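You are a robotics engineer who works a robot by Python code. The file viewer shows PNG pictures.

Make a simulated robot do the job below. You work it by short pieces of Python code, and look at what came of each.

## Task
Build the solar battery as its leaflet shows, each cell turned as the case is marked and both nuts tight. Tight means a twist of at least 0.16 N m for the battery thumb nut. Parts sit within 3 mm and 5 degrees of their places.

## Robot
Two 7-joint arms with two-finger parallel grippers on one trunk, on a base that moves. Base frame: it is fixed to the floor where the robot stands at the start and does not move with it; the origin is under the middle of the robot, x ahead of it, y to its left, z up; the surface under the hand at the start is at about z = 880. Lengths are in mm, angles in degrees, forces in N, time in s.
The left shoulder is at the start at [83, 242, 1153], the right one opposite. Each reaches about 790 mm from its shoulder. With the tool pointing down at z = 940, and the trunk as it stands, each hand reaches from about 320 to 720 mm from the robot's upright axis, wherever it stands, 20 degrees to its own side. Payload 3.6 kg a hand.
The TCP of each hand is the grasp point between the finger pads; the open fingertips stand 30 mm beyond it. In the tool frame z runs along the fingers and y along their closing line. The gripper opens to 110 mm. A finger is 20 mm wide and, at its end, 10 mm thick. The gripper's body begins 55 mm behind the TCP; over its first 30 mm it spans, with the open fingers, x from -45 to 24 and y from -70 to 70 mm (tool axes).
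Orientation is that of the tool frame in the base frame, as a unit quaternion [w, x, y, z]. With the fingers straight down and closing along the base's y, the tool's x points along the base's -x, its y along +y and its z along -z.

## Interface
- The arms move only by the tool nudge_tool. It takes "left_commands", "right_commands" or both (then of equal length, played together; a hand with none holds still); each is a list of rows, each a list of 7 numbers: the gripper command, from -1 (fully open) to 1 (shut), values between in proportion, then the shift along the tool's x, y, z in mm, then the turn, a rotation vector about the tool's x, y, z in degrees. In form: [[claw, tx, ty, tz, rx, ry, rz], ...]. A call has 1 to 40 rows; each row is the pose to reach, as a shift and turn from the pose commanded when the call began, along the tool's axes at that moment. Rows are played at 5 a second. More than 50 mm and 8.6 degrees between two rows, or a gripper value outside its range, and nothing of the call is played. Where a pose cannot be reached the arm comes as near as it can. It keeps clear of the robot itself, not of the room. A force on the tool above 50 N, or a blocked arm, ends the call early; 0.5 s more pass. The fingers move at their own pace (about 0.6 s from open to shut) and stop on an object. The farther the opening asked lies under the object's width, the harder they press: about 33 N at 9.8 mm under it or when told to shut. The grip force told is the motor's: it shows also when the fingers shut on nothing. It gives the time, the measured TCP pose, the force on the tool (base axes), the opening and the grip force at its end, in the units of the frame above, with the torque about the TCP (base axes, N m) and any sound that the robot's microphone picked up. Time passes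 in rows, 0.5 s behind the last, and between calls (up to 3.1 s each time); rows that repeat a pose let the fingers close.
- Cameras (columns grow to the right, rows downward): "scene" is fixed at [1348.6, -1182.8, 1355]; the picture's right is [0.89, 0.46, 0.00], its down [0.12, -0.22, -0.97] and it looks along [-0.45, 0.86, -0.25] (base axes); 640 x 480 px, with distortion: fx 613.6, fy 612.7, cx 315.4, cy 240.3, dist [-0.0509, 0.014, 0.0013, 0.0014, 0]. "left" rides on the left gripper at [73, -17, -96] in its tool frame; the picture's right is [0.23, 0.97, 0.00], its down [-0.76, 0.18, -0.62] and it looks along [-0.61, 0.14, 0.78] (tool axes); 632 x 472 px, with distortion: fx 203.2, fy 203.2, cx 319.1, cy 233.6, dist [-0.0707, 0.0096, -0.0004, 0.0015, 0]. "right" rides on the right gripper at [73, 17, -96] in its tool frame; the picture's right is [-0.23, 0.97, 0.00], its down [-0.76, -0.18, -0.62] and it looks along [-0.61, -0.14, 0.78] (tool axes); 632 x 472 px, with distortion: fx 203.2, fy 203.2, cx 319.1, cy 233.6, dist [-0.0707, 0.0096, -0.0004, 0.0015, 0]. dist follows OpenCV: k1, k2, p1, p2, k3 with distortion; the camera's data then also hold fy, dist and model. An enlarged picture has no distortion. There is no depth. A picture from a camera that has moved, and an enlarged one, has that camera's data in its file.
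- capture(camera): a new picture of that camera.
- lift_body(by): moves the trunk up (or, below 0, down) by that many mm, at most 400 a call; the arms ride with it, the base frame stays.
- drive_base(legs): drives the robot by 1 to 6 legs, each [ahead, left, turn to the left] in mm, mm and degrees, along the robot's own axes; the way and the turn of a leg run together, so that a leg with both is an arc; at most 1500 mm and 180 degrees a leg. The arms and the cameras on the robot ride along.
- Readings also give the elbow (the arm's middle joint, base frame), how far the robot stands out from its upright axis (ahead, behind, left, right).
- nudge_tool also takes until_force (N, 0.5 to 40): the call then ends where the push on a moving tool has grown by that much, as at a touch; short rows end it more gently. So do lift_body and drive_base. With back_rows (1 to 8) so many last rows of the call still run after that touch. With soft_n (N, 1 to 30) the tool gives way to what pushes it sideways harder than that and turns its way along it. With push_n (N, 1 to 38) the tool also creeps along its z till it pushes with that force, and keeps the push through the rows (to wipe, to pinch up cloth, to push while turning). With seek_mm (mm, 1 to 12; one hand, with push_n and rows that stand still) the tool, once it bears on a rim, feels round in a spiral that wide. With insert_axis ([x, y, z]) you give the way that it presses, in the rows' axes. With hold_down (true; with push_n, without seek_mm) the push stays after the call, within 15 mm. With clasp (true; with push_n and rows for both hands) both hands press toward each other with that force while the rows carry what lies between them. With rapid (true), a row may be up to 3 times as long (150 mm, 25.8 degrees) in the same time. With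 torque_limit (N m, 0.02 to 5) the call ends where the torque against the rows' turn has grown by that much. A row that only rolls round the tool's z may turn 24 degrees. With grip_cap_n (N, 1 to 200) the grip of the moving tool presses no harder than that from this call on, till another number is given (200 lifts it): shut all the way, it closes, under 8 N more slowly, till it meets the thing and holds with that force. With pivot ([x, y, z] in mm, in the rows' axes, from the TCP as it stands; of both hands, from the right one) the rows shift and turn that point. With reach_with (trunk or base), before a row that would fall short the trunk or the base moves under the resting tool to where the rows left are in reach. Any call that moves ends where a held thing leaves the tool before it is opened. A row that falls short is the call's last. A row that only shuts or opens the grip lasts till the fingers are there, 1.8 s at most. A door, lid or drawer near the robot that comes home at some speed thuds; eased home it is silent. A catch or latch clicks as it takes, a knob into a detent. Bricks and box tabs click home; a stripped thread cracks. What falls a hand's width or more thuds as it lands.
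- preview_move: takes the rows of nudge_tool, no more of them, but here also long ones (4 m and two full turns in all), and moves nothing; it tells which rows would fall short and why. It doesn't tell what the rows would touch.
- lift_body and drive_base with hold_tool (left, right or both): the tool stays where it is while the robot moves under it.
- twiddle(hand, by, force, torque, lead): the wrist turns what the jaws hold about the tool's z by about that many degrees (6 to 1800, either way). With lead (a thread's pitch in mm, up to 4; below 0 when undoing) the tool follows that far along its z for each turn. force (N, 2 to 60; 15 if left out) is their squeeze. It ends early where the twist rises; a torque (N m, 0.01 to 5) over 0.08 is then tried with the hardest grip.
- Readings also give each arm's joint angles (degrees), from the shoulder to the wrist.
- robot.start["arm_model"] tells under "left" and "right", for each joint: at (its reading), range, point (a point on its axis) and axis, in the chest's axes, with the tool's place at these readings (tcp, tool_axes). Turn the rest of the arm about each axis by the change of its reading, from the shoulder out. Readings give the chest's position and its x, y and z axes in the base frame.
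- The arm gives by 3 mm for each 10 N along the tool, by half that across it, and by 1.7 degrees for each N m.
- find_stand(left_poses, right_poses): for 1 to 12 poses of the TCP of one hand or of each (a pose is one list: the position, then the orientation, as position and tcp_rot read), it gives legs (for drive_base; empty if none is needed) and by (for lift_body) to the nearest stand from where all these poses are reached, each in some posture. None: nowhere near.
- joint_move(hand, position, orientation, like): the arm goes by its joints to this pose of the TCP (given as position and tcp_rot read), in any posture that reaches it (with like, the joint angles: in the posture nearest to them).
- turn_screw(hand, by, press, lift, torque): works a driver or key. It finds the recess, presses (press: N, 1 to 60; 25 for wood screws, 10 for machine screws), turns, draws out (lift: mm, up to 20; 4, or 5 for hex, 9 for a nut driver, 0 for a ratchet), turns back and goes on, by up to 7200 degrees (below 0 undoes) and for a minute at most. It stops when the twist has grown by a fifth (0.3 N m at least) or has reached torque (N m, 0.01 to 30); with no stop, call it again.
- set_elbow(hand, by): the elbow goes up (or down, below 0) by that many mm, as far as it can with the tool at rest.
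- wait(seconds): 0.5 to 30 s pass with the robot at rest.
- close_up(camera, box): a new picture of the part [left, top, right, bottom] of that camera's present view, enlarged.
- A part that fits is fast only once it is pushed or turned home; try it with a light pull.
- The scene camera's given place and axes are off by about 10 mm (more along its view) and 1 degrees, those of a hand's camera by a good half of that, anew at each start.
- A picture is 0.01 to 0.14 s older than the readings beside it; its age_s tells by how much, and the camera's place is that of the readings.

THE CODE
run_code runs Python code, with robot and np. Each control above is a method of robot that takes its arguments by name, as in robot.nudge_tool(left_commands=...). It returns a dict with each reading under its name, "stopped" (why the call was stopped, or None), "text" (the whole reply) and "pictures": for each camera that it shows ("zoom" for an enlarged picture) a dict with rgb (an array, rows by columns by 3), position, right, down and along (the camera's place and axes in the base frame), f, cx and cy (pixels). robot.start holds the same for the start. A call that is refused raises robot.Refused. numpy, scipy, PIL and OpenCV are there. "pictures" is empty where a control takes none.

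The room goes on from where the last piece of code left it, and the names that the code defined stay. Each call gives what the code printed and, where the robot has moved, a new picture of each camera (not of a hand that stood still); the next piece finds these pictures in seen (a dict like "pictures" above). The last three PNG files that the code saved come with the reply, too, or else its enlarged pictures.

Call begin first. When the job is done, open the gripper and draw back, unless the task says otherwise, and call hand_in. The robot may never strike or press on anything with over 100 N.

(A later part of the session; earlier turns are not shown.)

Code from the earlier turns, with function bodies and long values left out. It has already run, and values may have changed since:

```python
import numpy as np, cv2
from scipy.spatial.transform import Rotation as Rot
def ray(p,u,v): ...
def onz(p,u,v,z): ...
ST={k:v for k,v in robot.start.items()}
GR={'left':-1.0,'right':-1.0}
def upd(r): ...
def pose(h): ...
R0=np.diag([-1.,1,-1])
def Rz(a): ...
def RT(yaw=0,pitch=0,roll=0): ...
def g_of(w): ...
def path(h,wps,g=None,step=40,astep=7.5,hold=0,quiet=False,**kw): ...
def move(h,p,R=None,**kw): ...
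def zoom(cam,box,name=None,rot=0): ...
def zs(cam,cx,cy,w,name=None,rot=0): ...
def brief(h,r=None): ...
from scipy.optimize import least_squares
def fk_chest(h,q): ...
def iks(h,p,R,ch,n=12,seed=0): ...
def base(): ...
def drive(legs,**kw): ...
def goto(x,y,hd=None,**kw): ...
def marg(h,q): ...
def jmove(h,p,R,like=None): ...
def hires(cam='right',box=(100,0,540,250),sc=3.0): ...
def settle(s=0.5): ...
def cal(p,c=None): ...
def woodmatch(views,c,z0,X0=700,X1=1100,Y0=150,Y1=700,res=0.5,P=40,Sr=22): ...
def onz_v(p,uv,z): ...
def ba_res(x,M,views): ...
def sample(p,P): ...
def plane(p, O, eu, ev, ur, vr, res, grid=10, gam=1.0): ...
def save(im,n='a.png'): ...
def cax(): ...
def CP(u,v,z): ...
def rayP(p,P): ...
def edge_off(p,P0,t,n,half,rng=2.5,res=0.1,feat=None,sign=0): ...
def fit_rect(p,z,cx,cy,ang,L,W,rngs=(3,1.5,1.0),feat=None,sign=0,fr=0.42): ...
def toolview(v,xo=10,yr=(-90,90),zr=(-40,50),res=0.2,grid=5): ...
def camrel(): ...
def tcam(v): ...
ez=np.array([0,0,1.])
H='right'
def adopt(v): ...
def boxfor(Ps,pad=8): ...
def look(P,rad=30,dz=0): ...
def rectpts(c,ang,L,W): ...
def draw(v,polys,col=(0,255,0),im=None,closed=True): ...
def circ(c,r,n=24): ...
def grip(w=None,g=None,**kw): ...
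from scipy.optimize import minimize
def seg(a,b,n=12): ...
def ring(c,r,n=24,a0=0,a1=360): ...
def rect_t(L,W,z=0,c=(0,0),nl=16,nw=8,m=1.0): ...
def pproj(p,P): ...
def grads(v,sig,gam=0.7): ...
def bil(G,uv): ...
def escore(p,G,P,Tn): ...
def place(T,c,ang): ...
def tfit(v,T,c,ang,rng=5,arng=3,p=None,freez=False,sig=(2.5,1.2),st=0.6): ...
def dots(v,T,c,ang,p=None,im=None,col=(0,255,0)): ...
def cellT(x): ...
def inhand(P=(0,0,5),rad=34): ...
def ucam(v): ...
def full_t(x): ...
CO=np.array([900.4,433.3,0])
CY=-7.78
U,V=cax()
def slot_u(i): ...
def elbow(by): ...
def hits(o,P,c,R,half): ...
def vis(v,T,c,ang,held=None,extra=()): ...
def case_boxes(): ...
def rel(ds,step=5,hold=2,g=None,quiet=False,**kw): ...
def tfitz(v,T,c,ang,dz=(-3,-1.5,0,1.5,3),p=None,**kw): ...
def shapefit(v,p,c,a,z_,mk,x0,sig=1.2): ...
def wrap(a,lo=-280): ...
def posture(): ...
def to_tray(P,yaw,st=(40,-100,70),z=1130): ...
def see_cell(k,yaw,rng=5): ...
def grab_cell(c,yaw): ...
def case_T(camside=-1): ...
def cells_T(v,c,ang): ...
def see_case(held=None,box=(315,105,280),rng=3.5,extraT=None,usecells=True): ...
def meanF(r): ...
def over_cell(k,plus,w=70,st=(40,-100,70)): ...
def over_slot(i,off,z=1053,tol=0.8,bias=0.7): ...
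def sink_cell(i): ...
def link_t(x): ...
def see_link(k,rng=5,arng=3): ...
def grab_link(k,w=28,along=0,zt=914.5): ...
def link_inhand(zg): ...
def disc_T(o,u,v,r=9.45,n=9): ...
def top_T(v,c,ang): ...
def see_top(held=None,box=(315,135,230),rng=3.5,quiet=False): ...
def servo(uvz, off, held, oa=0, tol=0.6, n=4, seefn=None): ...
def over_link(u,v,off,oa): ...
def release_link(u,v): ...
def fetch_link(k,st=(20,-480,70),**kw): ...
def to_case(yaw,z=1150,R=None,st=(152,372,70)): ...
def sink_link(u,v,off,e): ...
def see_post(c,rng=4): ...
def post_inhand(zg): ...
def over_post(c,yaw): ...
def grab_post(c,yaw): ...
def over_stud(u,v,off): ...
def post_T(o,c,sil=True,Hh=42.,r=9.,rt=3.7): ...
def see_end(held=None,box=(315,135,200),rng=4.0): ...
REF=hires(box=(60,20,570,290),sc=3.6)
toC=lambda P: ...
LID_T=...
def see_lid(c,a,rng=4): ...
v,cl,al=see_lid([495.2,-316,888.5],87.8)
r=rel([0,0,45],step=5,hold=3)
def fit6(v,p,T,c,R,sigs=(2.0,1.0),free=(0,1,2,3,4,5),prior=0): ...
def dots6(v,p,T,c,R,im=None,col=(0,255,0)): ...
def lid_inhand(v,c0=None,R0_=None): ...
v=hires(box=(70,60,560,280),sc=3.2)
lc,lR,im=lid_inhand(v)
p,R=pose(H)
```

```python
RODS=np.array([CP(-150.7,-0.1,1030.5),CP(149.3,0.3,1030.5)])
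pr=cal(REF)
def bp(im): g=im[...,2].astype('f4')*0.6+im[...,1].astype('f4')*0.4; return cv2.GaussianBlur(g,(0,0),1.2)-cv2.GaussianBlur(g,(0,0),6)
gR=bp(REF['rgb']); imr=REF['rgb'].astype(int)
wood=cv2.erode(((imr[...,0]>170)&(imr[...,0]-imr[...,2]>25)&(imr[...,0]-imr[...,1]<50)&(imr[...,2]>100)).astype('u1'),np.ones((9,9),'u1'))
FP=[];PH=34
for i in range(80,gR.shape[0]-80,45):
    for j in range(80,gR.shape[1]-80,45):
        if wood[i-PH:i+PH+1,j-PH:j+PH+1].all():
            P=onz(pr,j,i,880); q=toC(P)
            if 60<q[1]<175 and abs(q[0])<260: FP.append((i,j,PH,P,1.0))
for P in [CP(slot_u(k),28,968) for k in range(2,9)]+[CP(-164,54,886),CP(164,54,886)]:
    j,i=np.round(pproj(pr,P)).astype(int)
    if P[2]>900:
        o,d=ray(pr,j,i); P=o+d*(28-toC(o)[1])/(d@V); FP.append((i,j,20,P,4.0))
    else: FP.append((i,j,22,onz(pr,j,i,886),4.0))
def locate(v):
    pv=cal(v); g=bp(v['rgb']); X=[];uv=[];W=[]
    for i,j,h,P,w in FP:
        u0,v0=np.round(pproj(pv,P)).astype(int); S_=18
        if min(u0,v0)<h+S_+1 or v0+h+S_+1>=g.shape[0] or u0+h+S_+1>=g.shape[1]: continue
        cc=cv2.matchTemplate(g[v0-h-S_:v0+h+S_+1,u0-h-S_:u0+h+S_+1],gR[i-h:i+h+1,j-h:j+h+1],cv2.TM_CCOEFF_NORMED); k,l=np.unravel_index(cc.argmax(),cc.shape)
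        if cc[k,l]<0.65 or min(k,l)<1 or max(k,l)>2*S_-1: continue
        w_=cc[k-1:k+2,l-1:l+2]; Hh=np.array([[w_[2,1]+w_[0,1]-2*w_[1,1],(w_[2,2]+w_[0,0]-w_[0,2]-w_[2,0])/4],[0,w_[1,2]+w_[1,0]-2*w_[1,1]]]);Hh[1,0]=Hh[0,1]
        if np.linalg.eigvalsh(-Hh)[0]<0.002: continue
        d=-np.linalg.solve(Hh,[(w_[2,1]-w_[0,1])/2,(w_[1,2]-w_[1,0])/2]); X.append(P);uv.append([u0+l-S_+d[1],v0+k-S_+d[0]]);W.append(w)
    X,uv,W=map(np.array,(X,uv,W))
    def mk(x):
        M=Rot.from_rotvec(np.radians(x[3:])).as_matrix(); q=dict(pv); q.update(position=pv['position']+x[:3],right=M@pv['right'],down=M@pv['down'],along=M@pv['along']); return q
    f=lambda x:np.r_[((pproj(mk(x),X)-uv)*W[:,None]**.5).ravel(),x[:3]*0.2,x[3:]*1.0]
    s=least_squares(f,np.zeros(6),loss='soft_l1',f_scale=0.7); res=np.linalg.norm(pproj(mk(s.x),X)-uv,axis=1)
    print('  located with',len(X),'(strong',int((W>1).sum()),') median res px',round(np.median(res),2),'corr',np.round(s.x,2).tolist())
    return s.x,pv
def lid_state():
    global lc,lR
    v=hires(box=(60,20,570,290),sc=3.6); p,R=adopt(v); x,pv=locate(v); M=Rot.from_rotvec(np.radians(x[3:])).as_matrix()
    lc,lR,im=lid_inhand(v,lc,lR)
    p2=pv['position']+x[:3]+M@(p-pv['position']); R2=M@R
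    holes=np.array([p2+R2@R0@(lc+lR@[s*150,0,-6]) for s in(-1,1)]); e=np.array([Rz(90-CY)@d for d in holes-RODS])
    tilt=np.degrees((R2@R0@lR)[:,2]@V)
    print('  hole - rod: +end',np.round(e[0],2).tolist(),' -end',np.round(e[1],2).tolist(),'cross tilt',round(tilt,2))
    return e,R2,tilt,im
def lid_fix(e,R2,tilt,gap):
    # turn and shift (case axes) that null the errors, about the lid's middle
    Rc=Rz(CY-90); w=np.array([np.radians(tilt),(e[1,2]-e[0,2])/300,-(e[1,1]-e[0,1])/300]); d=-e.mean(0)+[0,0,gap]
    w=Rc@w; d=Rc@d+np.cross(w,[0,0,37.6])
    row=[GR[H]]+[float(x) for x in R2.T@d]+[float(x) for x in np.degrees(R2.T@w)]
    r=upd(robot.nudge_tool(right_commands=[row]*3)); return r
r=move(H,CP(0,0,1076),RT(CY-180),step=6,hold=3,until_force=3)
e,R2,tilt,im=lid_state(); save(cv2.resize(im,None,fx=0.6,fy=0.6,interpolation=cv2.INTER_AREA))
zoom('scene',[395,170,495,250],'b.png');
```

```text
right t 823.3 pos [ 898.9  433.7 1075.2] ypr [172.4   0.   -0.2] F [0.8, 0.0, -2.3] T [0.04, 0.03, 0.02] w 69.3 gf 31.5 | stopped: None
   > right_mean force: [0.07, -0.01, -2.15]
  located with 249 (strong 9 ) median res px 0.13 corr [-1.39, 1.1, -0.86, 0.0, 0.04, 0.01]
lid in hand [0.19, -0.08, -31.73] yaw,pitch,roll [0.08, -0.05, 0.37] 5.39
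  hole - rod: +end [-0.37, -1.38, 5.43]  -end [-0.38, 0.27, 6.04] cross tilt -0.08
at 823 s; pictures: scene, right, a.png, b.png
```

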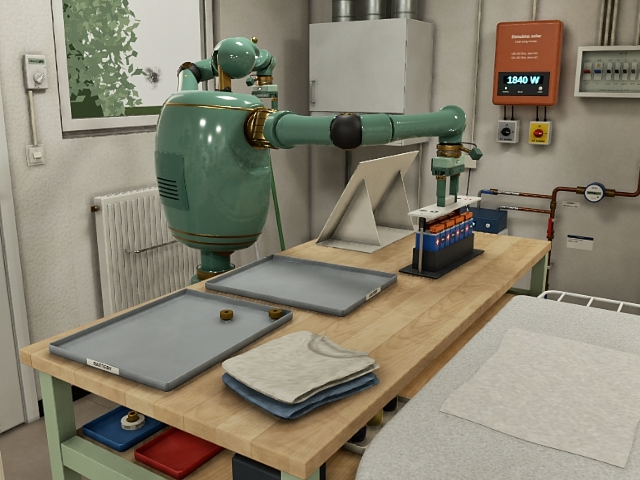

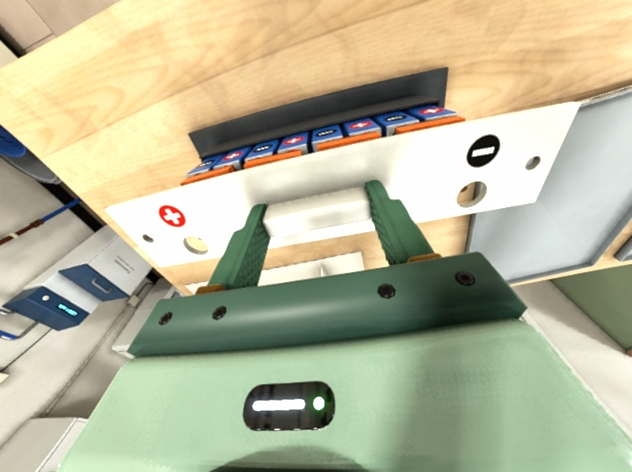

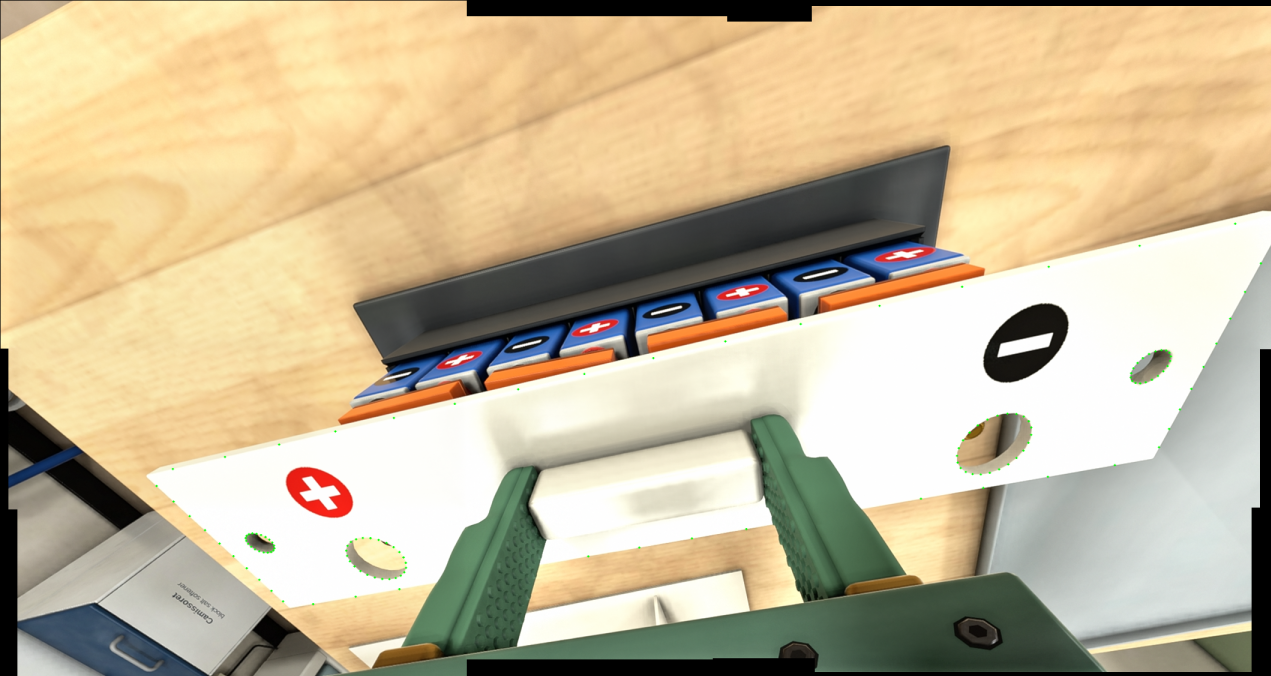

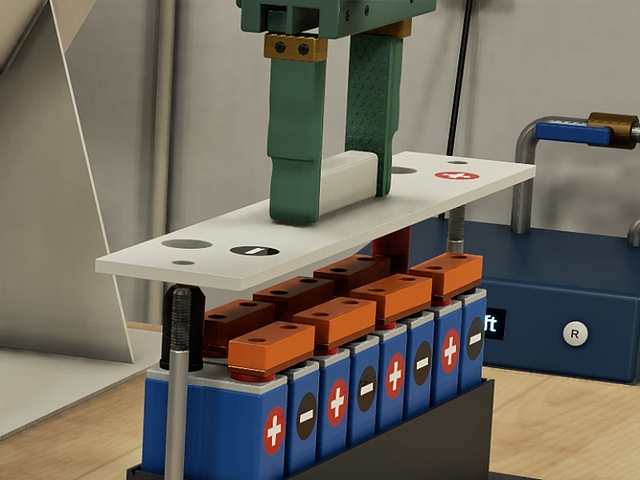

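```python
for it in range(5):
    lid_fix(e,R2,tilt,2.5); e,R2,tilt,im=lid_state()
    if np.abs(e[:,:2]).max()<0.55: break
brief(H)
```

```text
located with 247 (strong 7 ) median res px 0.15 corr [0.03, 0.28, -0.31, 0.02, 0.04, 0.01]
lid in hand [0.2, -0.08, -31.73] yaw,pitch,roll [0.08, -0.05, 0.37] 5.42
  hole - rod: +end [0.11, -0.56, 2.17]  -end [0.1, 1.19, 2.88] cross tilt -0.12
  located with 249 (strong 9 ) median res px 0.13 corr [0.93, -0.01, -0.71, -0.01, -0.01, 0.07]
lid in hand [0.2, 0.01, -31.73] yaw,pitch,roll [0.07, -0.04, 0.34] 5.54
  hole - rod: +end [0.14, 0.68, 2.94]  -end [0.14, -0.29, 3.66] cross tilt -0.06
  located with 249 (strong 9 ) median res px 0.16 corr [-0.4, 1.39, 0.18, -0.02, -0.05, 0.06]
lid in hand [0.2, -0.06, -31.73] yaw,pitch,roll [0.08, -0.03, 0.36] 5.35
  hole - rod: +end [0.14, 0.29, 1.73]  -end [0.14, -0.59, 2.56] cross tilt -0.11
  located with 249 (strong 9 ) median res px 0.19 corr [-1.15, 1.36, -0.61, -0.11, -0.07, 0.02]
lid in hand [0.2, -0.1, -31.73] yaw,pitch,roll [0.09, -0.03, 0.37] 5.37
  hole - rod: +end [0.44, 0.96, 2.47]  -end [0.44, 0.08, 1.34] cross tilt 0.22
  located with 248 (strong 8 ) median res px 0.18 corr [-1.1, 0.53, -0.64, -0.01, 0.01, -0.08]
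lid in hand [0.2, 0.0, -31.73] yaw,pitch,roll [0.07, -0.04, 0.34] 5.4
  hole - rod: +end [0.08, -1.42, 2.21]  -end [0.07, 0.33, 3.29] cross tilt -0.06
right t 827.0 pos [ 901.3  433.3 1071.6] ypr [172.6  -0.1  -0.1] F [-0.6, 0.6, -2.5] T [-0.01, -0.01, -0.02] w 69.3 gf 32.0 | stopped: None
at 827 s; pictures: scene, right, 874_zoom.png, 875_zoom.png, 876_zoom.png
```

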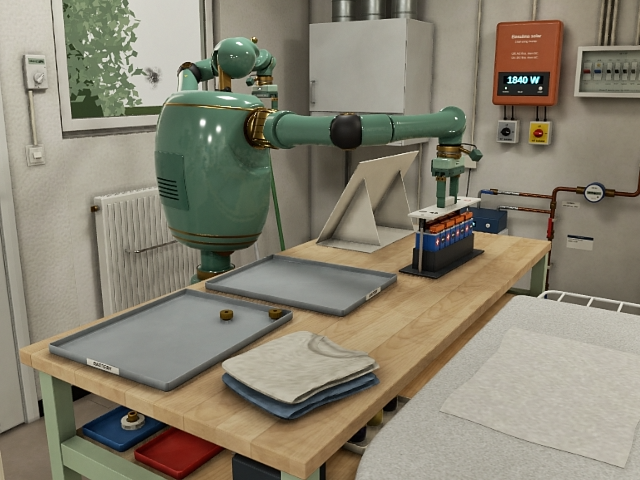

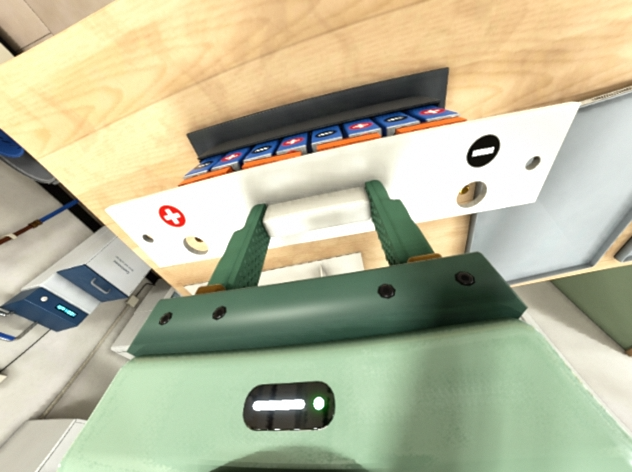

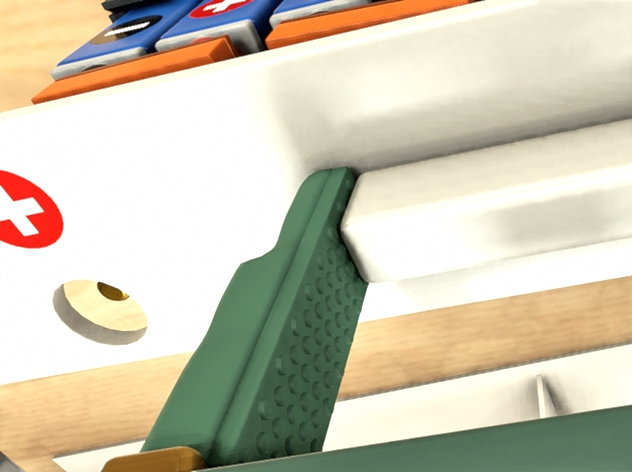

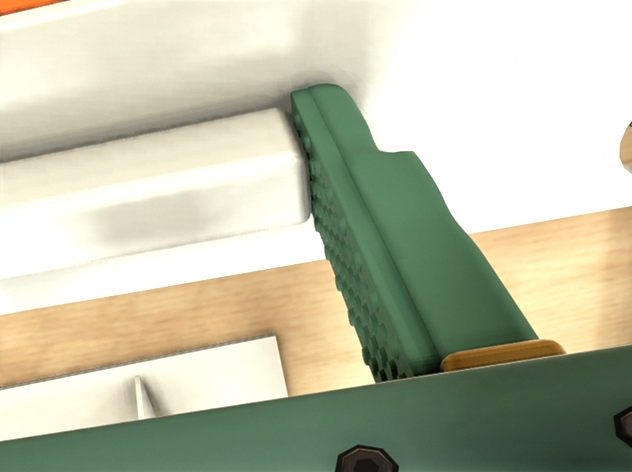

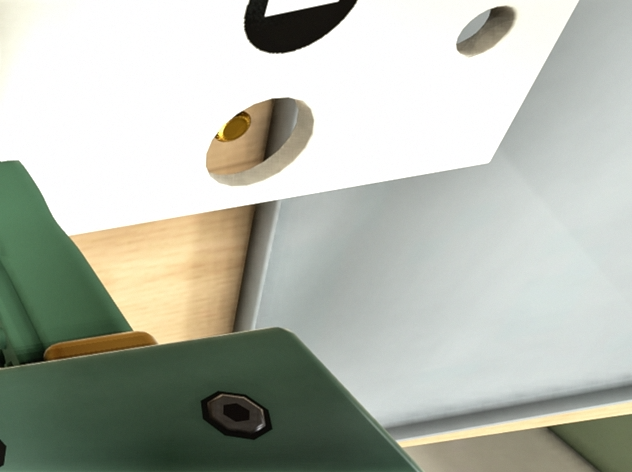

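```python
Rc=Rz(CY-90); w=0.6*np.array([0,(e[1,2]-e[0,2])/300,-(e[1,1]-e[0,1])/300]); d=-0.6*e.mean(0)*[1,1,0]
rows=[[GR[H]]+[float(x) for x in R2.T@(Rc@d+[0,0,-dz])]+[float(x) for x in np.degrees(R2.T@Rc@w)] for dz in (0,1,2,3,4,5,6,7,8,9,10,10,10)]
r=upd(robot.nudge_tool(right_commands=rows,until_force=4)); brief(H,r)
e,R2,tilt,im=lid_state(); save(cv2.resize(im,None,fx=0.6,fy=0.6,interpolation=cv2.INTER_AREA))
zoom('scene',[395,170,495,250],'b.png');
```

```text
right t 829.8 pos [ 900.7  432.3 1062.9] ypr [172.5   0.   -0.1] F [0.1, 0.1, -1.9] T [0.0, -0.01, 0.01] w 69.3 gf 32.4 | stopped: None
   > right_mean force: [0.12, -0.33, -1.68]
  located with 240 (strong 8 ) median res px 0.44 corr [-1.57, -0.42, -1.17, 0.01, -0.15, 0.01]
lid in hand [0.18, -0.06, -31.69] yaw,pitch,roll [0.07, -0.06, 0.35] 6.42
  hole - rod: +end [-0.34, -1.32, -7.24]  -end [-0.35, 0.38, -6.12] cross tilt -0.07
at 830 s; pictures: scene, right, a.png, b.png
```

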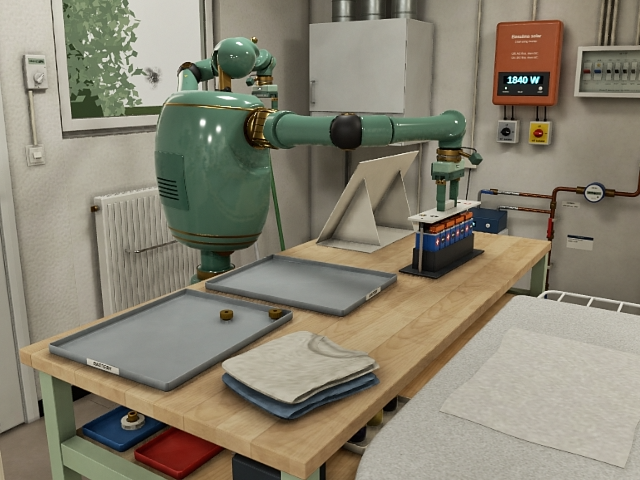

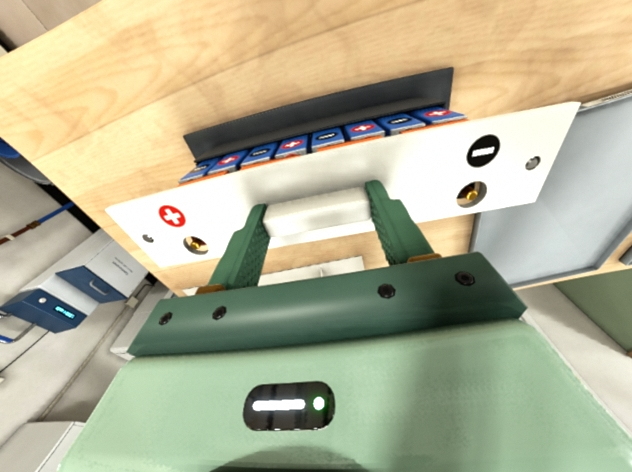

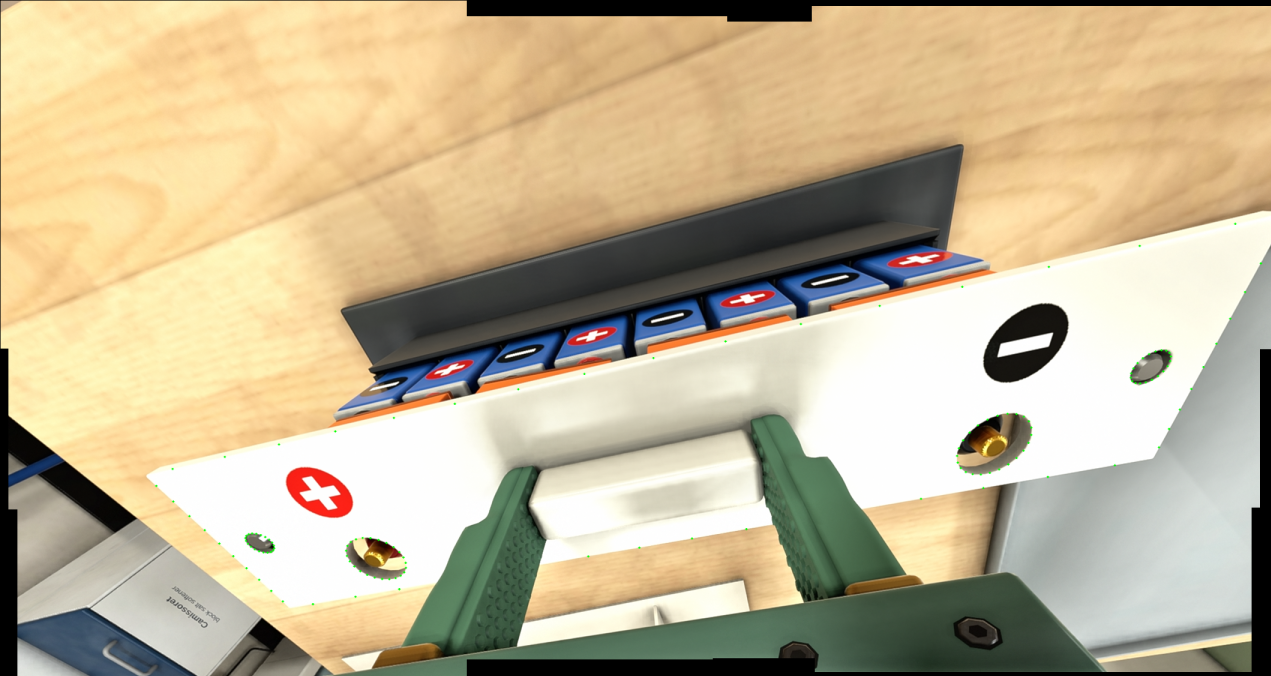

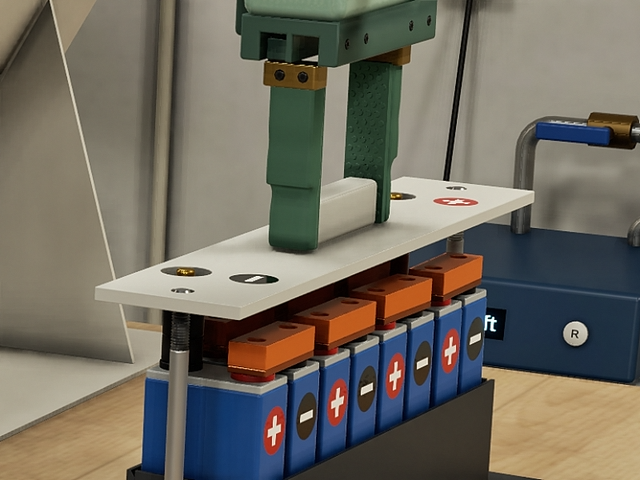

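```python
r=rel([[0.3,0,-1],[0.3,0,-25]],step=1.5,hold=2,until_force=5)
zoom('scene',[395,170,495,250],'b.png');
```

```text
right t 833.7 pos [ 900.5  432.5 1042.6] ypr [172.5   0.   -0.1] F [-0.2, -0.3, -1.4] T [0.05, 0.0, 0.0] w 69.3 gf 32.1 | stopped: stopped in row 17 (right hand): the force on the tool changed by as much as was asked; the commanded pose now lies on the row's line, as far along as the tool got
   > stopped in row 17 (right hand): the force on the tool changed by as much as was asked; the commanded pose now lies on the row's line, as far along as the tool got
at 834 s; pictures: scene, right, b.png
```

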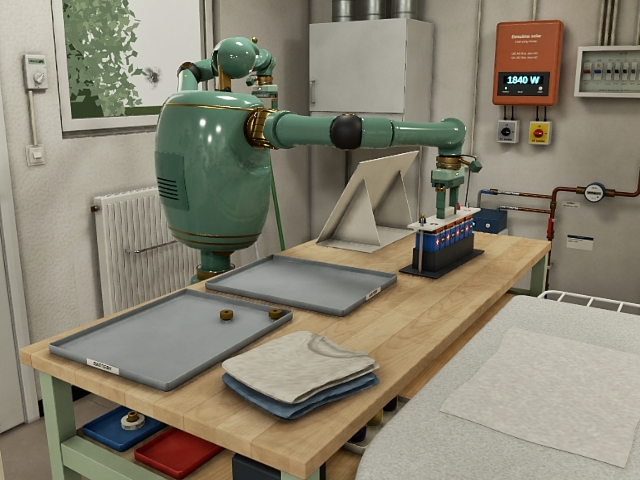

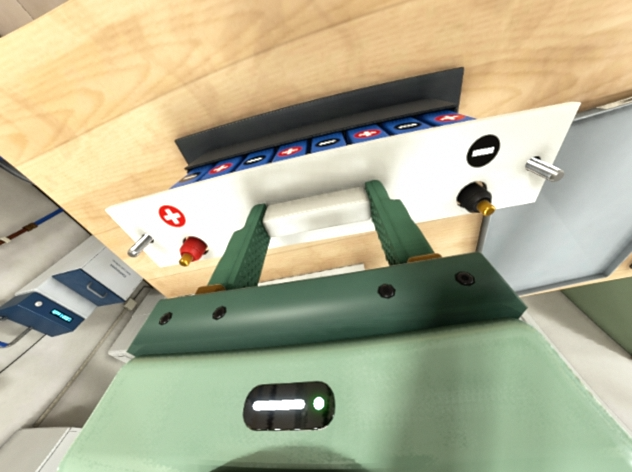

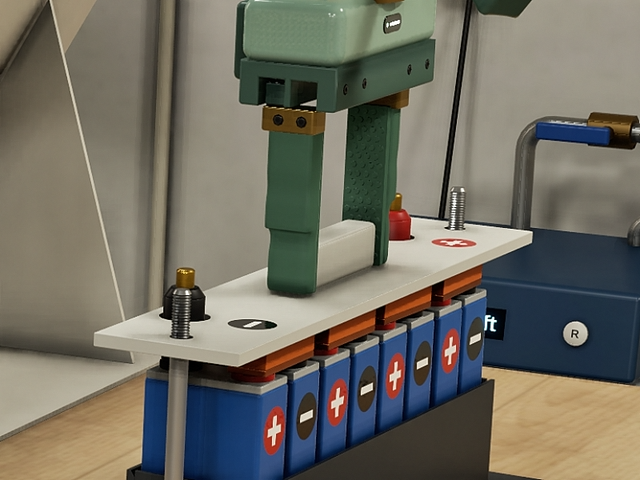

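```python
r=rel([0,0,-2.5],step=1,until_force=10); grip(80); rel([0,0,60],step=10,hold=1,quiet=True)
move(H,CP(100,-10,1090),RT(CY-180),hold=2,quiet=True)
zt=look(CP(150,0,1010),10,22); pv=cal(zt); d=pv['position']-CP(150,0,0); d[2]=0; d/=np.linalg.norm(d); t_=np.cross(ez,d)
a=plane(pv,CP(150,0,0)+d*4,t_,ez,(-10,10),(1002,1040),0.08,1)
zsn=zoom('scene',[370,185,477,265])
save(np.hstack([zt['rgb'],a[:472]]),'b.png')
NUT={1:np.array([628.,-213.5]),2:np.array([713.3,-158.4])}
to_tray(NUT[1],-98,st=(20,-400,70),z=1110); move(H,[*NUT[1],960],RT(-98),g=g_of(40),hold=2)
N1=look([*NUT[1],882],22,18); save(N1['rgb']); zoom('scene',[195,280,302,360],'c.png');
```

```text
right t 834.8 pos [ 900.6  432.9 1042.6] ypr [172.4   0.   -0.1] F [-0.1, 0.4, 1.9] T [0.07, 0.05, 0.0] w 69.3 gf 32.2 | stopped: None
   > right_mean force: [-0.25, 0.23, 3.87]
right t 835.8 pos [ 901.6  434.8 1042.8] ypr [172.4   0.1  -0.1] F [-0.2, 0.8, -0.1] T [0.01, 0.0, 0.02] w 80.5 gf 0.1 | stopped: None
   > right_mean force: [-0.13, 0.3, -0.42]
base [  11.6 -398.    69.8] stopped None
right t 847.7 pos [ 628.9 -213.3 1110.5] ypr [-98.   -0.1   0.1] F [-0.2, 0.2, 0.0] T [0.01, -0.01, -0.01] w 80.5 gf 0.0 | stopped: None
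[73.7, 85.6, -54.9, 99.8, -135.8, 129.0, -45.1] [567.3, -492.5, 1236.2]
right t 849.0 pos [ 626.6 -213.9  958.8] ypr [-97.9   0.2  -0.2] F [0.1, 0.1, 0.0] T [0.0, 0.01, 0.02] w 40.5 gf 0.0 | stopped: None
   > right_mean force: [-0.2, 0.22, -0.78]
at 849 s; pictures: scene, right, left, b.png, a.png, c.png
```

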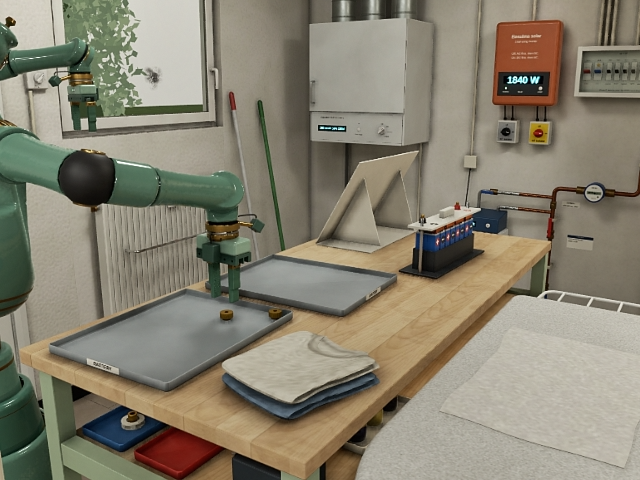

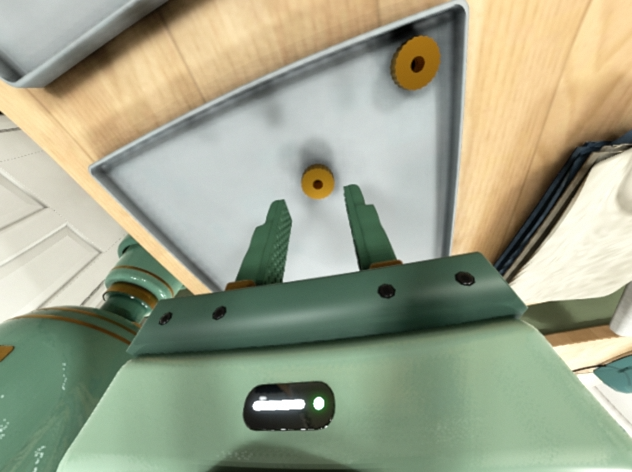

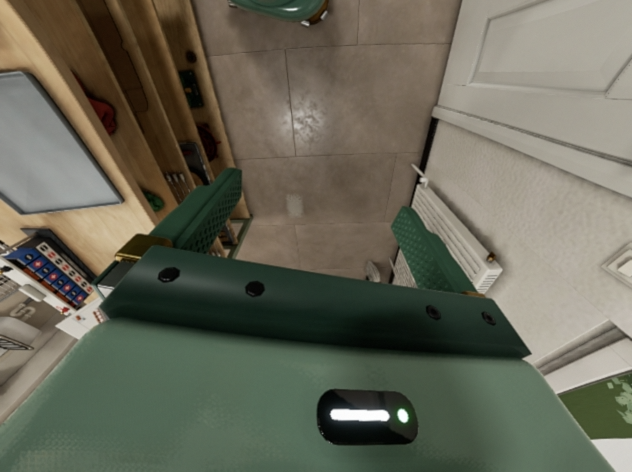

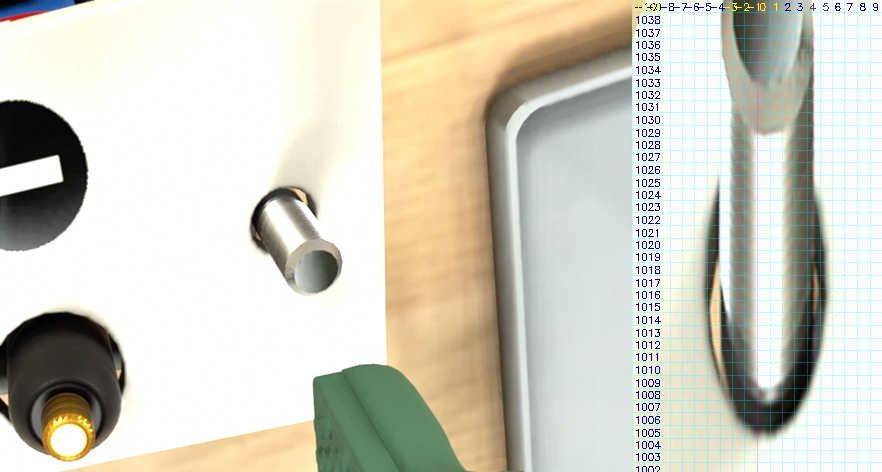

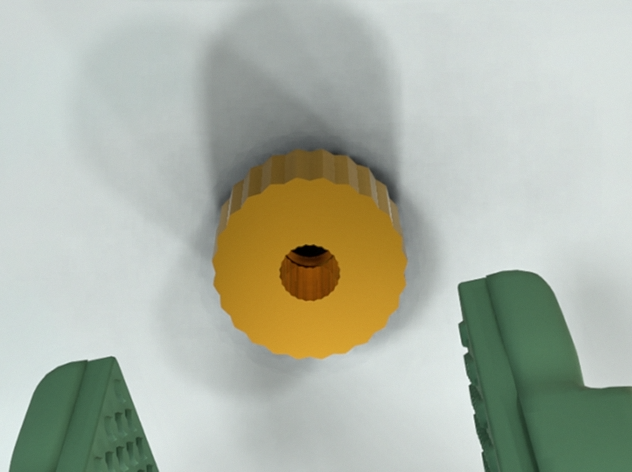

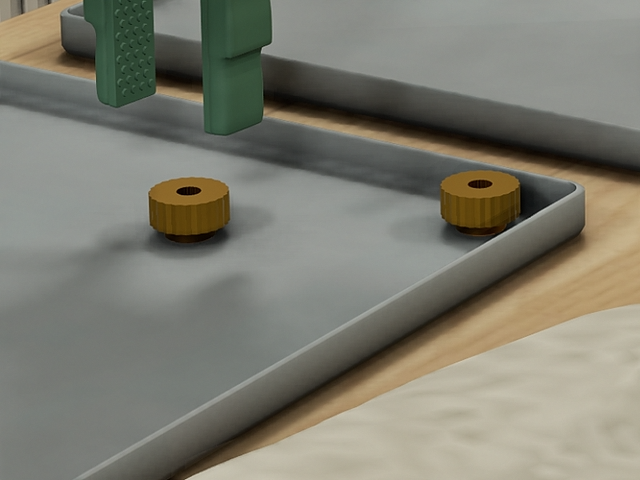

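```python
def nut_t(x): return np.vstack([ring([0,0,0],x[0],48),ring([0,0,0],x[1],24)])
ZN=898.
c,_,s=tfit(N1,nut_t([13.7,4.3]),[*NUT[1],ZN],0,arng=0,rng=4,st=0.4); xs,s=shapefit(N1,cal(N1),c,0,ZN,nut_t,[13.7,4.3],sig=2); print(np.round(xs,2).tolist(),s)
NUT_T=nut_t(xs[3:])
def see_nut(c,z_=ZN,rng=4):
    c=np.array([c[0],c[1],z_]); z=look(c,22); c,_,s=tfit(z,NUT_T,c,0,rng=rng,arng=0,st=0.4,sig=(2.5,2)); p,R=pose(H)
    print('nut',c,'score',round(s,2),'in tool',R.T@(c-p)); return c,dots(z,NUT_T,c,0)
def nut_inhand(zg):
    z=inhand((0,0,-zg),22); pu=ucam(z); T=NUT_T[(np.abs(NUT_T[:,1])<9.5)]
    c1,_,s1=tfit(z,T,[0,0,zg],0,rng=3,arng=0,p=pu,st=0.4,sig=(2.5,2)); c2,_,s2=tfit(z,T,c1,0,rng=0.8,arng=0,p=pu,freez=True,st=0.4,sig=(2.5,2))
    print('in hand',np.round(c1,2).tolist(),round(s1,2),np.round(c2,2).tolist(),round(s2,2)); return c1,c2,dots(z,T,c1,0,p=pu)
def grab_nut(c,yaw,w=38):
    for it in range(4):
        c,im=see_nut(c)
        if it and np.linalg.norm((c-pose(H)[0])[:2])<0.7: break
        move(H,[c[0],c[1],935],RT(yaw),g=g_of(w),step=10,hold=2,quiet=True)
    r=move(H,[c[0],c[1],917.5],RT(yaw),step=4,hold=2,until_force=4); assert not r['stopped']
    z1=ST['right_position'][2]; c,im=see_nut(c); z1=(z1+pose(H)[0][2])/2
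    grip(g=1,grip_cap_n=5); grip(g=1,grip_cap_n=200); assert 25<ST['right_gripper_width']<30
    rel([0,0,30],step=10,hold=1,quiet=True)
    return nut_inhand(ZN-z1)
c1,c2,im=grab_nut(c,-98); save(im)
```

```text
[627.13, -213.93, 1.88, 13.79, 4.27] 6.0039096870858275
nut [ 627.2 -213.9  898. ] score 6.08 in tool [ 0.8  1.4 60.7]
nut [ 627.4 -213.5  898. ] score 6.36 in tool [ 0.   0.2 36.8]
right t 851.6 pos [ 629.1 -212.9  918.2] ypr [-98.3  -0.2  -0.1] F [0.3, -0.2, 0.6] T [0.0, -0.04, -0.01] w 38.3 gf 0.0 | stopped: None
   > right_mean force: [0.45, -0.26, -0.02]
nut [ 626.7 -214.8  898. ] score 6.79 in tool [-1.  -0.6 20.9]
right t 853.0 pos [ 629.5 -213.3  918.3] ypr [-98.2  -0.2  -0.2] F [0.1, -0.1, -0.5] T [0.0, 0.0, -0.03] w 27.1 gf 5.2 | stopped: None
   > right_mean force: [0.1, 0.06, -0.22]
right t 854.0 pos [ 629.2 -212.8  918.5] ypr [-98.2  -0.5   0.3] F [0.7, 0.0, -0.2] T [-0.01, -0.01, 0.0] w 26.3 gf 31.8 | stopped: None
   > right_mean force: [-0.14, 0.08, -0.13]
in hand [0.25, -0.21, -20.56] 6.28 [-0.2, -0.13, -19.84] 6.33
at 855 s; pictures: scene, right, a.png
```

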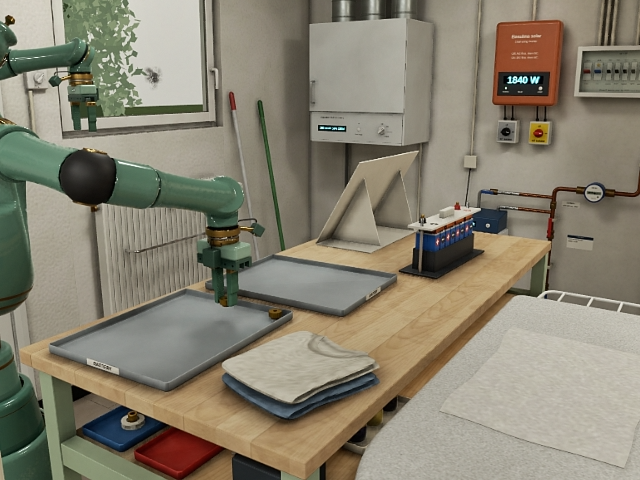

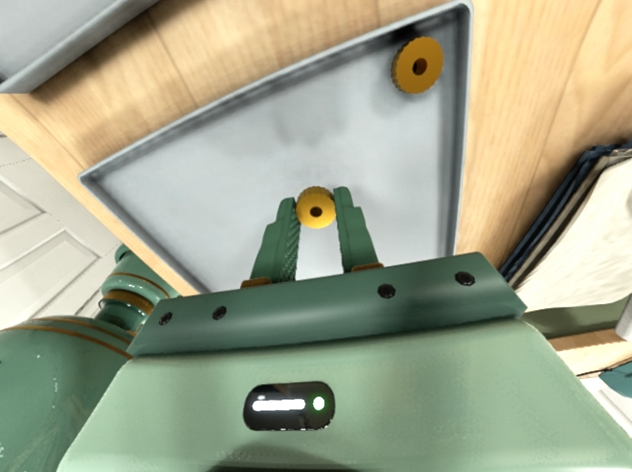

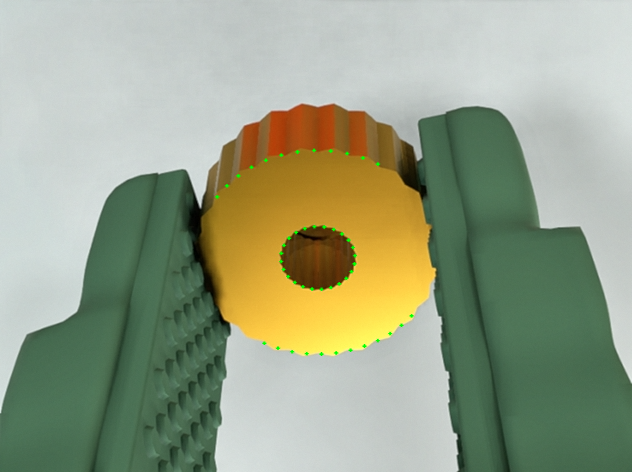

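```python
noff=(c1+c2)/2+[0,0,-16]
to_case(CY-90,z=1120)
move(H,CP(150,0,1072)-RT(CY-90)@R0@noff,RT(CY-90),hold=2); posture(); print(ST['right_joint angles'])
z=zs(H,315,150,170); adopt(z); pv=cal(z)
def lid_end_T(sg): return np.vstack([ring([sg*112,16,1010],10.5,30),ring([sg*112,-17.1,1010],10.9,24),seg([sg*165,-33,1010],[sg*165,33,1010],16),seg([sg*60,34,1010],[sg*164,34,1010],16),seg([sg*60,-34,1010],[sg*164,-34,1010],16)])
def nut_occ(): return (R0@(noff+[0,0,8]),(15,15,9))
def see_lidend(sg,held,z=None):
    if z is None: z=zs(H,315,150,170); adopt(z)
    Rc=Rz(CY-90); T=vis(z,lid_end_T(sg),CO,CY-90,held,[(CP(sg*112,-17,1020),Rc,(8,8,11)),(CP(sg*150,0,1021),Rc,(4.5,4.5,10))])
    c,a,s=tfit(z,T,CO,CY-90,rng=4,arng=0,st=0.4,sig=(2,1.2)); pv=cal(z); G=grads(z,1.2); piv=c+Rz(a)@[sg*150,0,0]
    def un(x): return piv+Rz(x[2])@(c-piv)+[x[0],x[1],x[3]],a+x[2]
    best=None
    for z0 in(-1.2,0,1.2):
        x0=np.array([0,0,0,z0]); s=minimize(lambda x:-escore(pv,G,*place(T,*un(x)))+0.005*x[3]**2,x0,method='Nelder-Mead',options=dict(initial_simplex=np.vstack([x0,x0+0.3*np.eye(4)]),xatol=0.02,fatol=1e-4))
        if best is None or s.fun<best.fun: best=s
    c,a=un(best.x); print('lid frame',c,round(a+90,2),'n',len(T),'score',round(-best.fun,2),'TCP',np.round(Rz(-a)@(pose(H)[0]-c),2).tolist()); return z,c,a,dots(z,T,c,a)
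def rod_in_lid(sg):
    z,c,a,im=see_lidend(sg,nut_occ()); T=np.vstack([ring([0,0,0],2.9,20)]); cr,_,s=tfit(z,T,c+Rz(a)@[sg*150,0,1030.7],0,rng=2,arng=0,st=0.2,sig=(1.5,1.0))
    q=Rz(-a)@(cr-c); print('rod',np.round(q,2).tolist(),round(s,2)); return q,dots(z,T,cr,0,im=im,col=(255,0,0))
rq,im=rod_in_lid(1); save(im)
```

```text
base [159.1 371.3  69.4] stopped None
right t 867.5 pos [ 876.8  284.1 1108.4] ypr [-97.7  -0.    0.2] F [-0.8, -0.3, -1.2] T [0.02, 0.02, -0.01] w 26.3 gf 31.6 | stopped: None
   > right_mean force: [-0.04, -0.3, -0.73]
[77.6, 118.8, -72.4, 85.9, -118.0, 112.0, -80.8]
lid frame [899. 433.  -4.] -8.0 n 72 score 7.01 TCP [151.3, -2.12, 1110.57]
rod [151.26, -0.07, 1030.7] 5.35
at 867 s; pictures: scene, right, left, a.png
```

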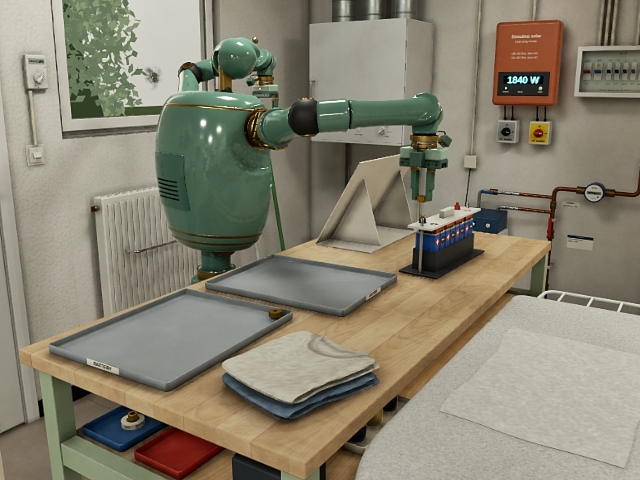

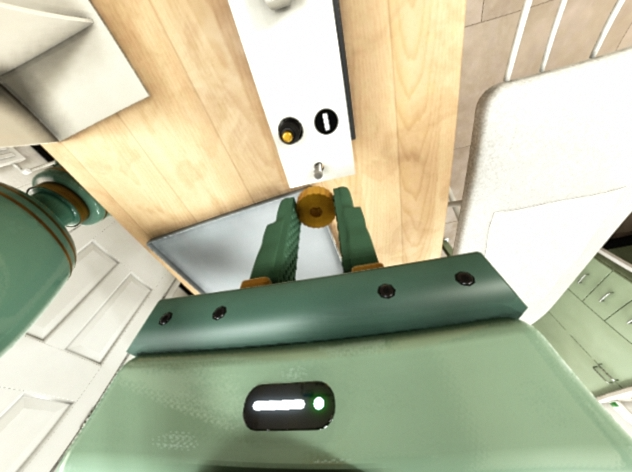

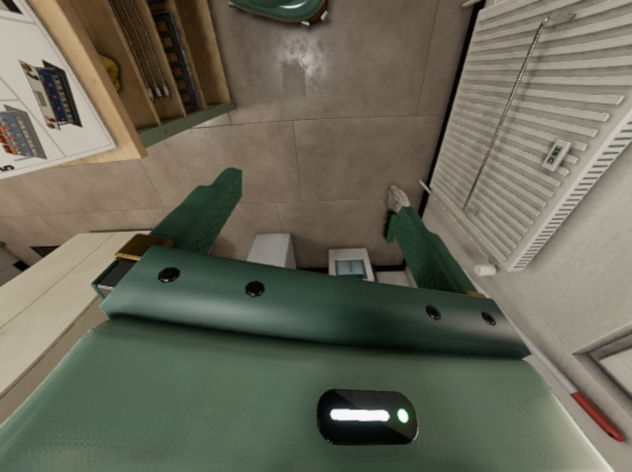

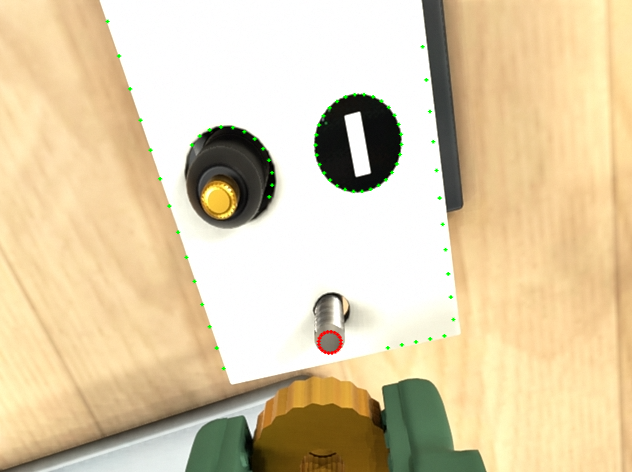

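```python
def lid_end_T(sg): return np.vstack([ring([sg*112.3,15.5,1010],10.3,30),ring([sg*112.1,-16.9,1010],10.8,24),seg([sg*164.7,-33,1010],[sg*164.7,33,1010],16),seg([sg*60,33.6,1010],[sg*164,33.6,1010],16),seg([sg*60,-33.6,1010],[sg*164,-33.6,1010],16)])
rq,im0=rod_in_lid(1)
r=move(H,CP(150,0,1042)-RT(CY-90)@R0@noff,RT(CY-90),step=8,hold=2,until_force=4)
e,im,c,a=servo(np.array([rq[0],rq[1],1035.]),noff,nut_occ(),0,tol=0.45,n=6,seefn=lambda h:see_lidend(1,h)); save(np.hstack([im0,im]))
zoom('scene',[370,165,477,245],'b.png');
```

```text
lid frame [898.8 433.9   0.1] -7.5 n 72 score 7.76 TCP [152.11, -3.07, 1106.47]
rod [150.43, -0.65, 1030.7] 5.53
right t 869.2 pos [ 882.6  284.9 1080.4] ypr [-97.7  -0.1   0.1] F [0.2, 0.4, 0.2] T [-0.02, 0.0, 0.0] w 26.3 gf 31.5 | stopped: None
   > right_mean force: [0.06, 0.32, -0.47]
lid frame [897.3 435.3   1.5] -7.56 n 66 score 7.61 TCP [150.04, 2.39, 1078.6]
lid frame [898.9 432.9   0.6] -7.52 n 66 score 7.49 TCP [150.56, -0.29, 1071.34]
error [0.16, 0.27, 0.14] -0.14
at 870 s; pictures: scene, right, a.png, b.png
```

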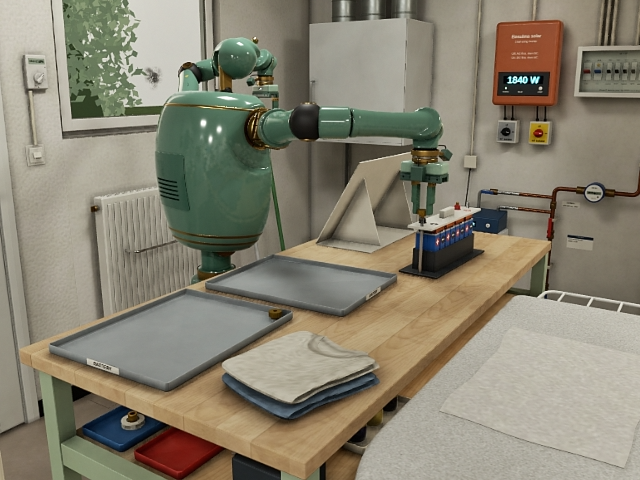

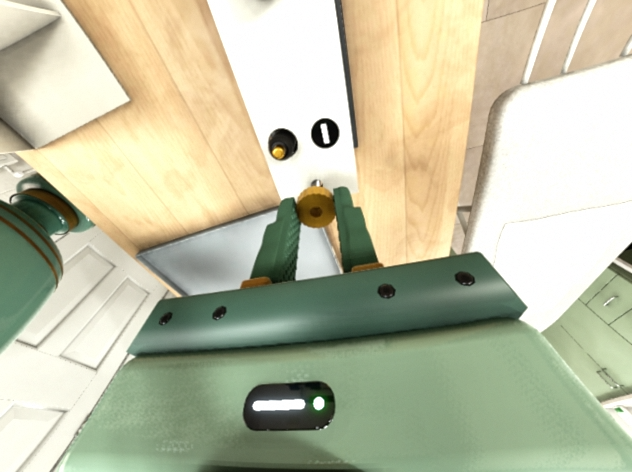

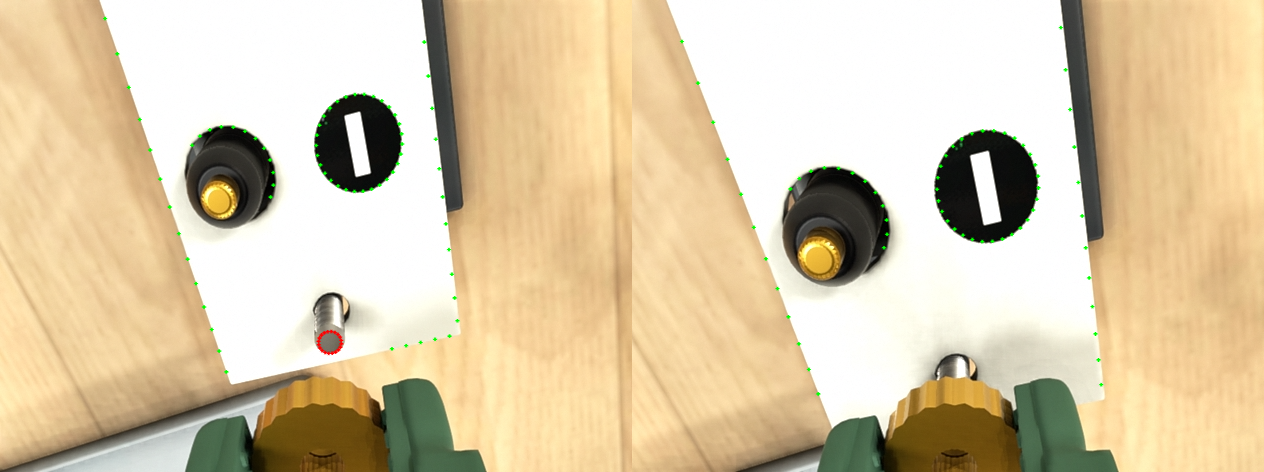

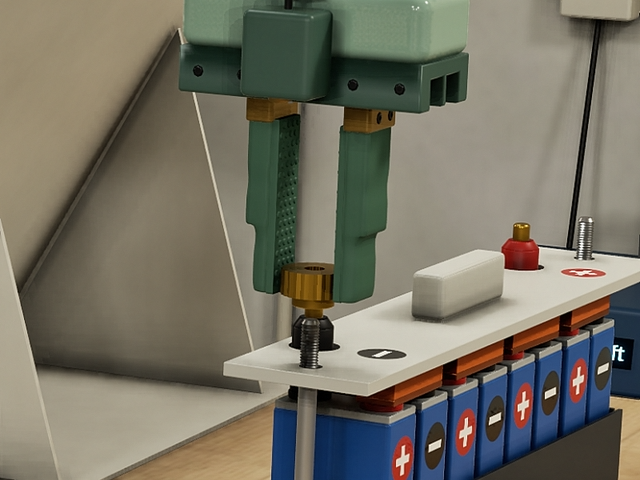

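```python
def nut_where(sg):
    z,c,a,im=see_lidend(sg,nut_occ()); p,R=pose(H); q=Rz(-a)@(p+R@R0@noff-c); print('nut bottom at',np.round(q,2).tolist()); return q,im
r=rel([0,0,-16],step=1,hold=2,until_force=3)
q,im=nut_where(1); _,_,im2=nut_inhand(noff[2]+16); save(np.hstack([im,im2]))
zoom('scene',[370,165,477,245],'b.png');
```

```text
right t 872.7 pos [ 881.2  285.7 1064.4] ypr [-97.7  -0.    0.2] F [0.1, 0.1, -0.8] T [0.0, -0.01, 0.01] w 25.0 gf 28.4 | stopped: stopped in row 10 (right hand): the force on the tool changed by as much as was asked; the commanded pose now lies on the row's line, as far along as the tool got
   > stopped in row 10 (right hand): the force on the tool changed by as much as was asked; the commanded pose now lies on the row's line, as far along as the tool got
lid frame [899.9 433.7   0.8] -7.78 n 65 score 7.21 TCP [150.0, 0.96, 1064.68]
nut bottom at [149.99, 0.93, 1028.49]
in hand [-0.19, -0.04, -20.2] 4.5 [-1.67, 0.29, -17.61] 5.3
at 873 s; pictures: scene, right, a.png, b.png
```

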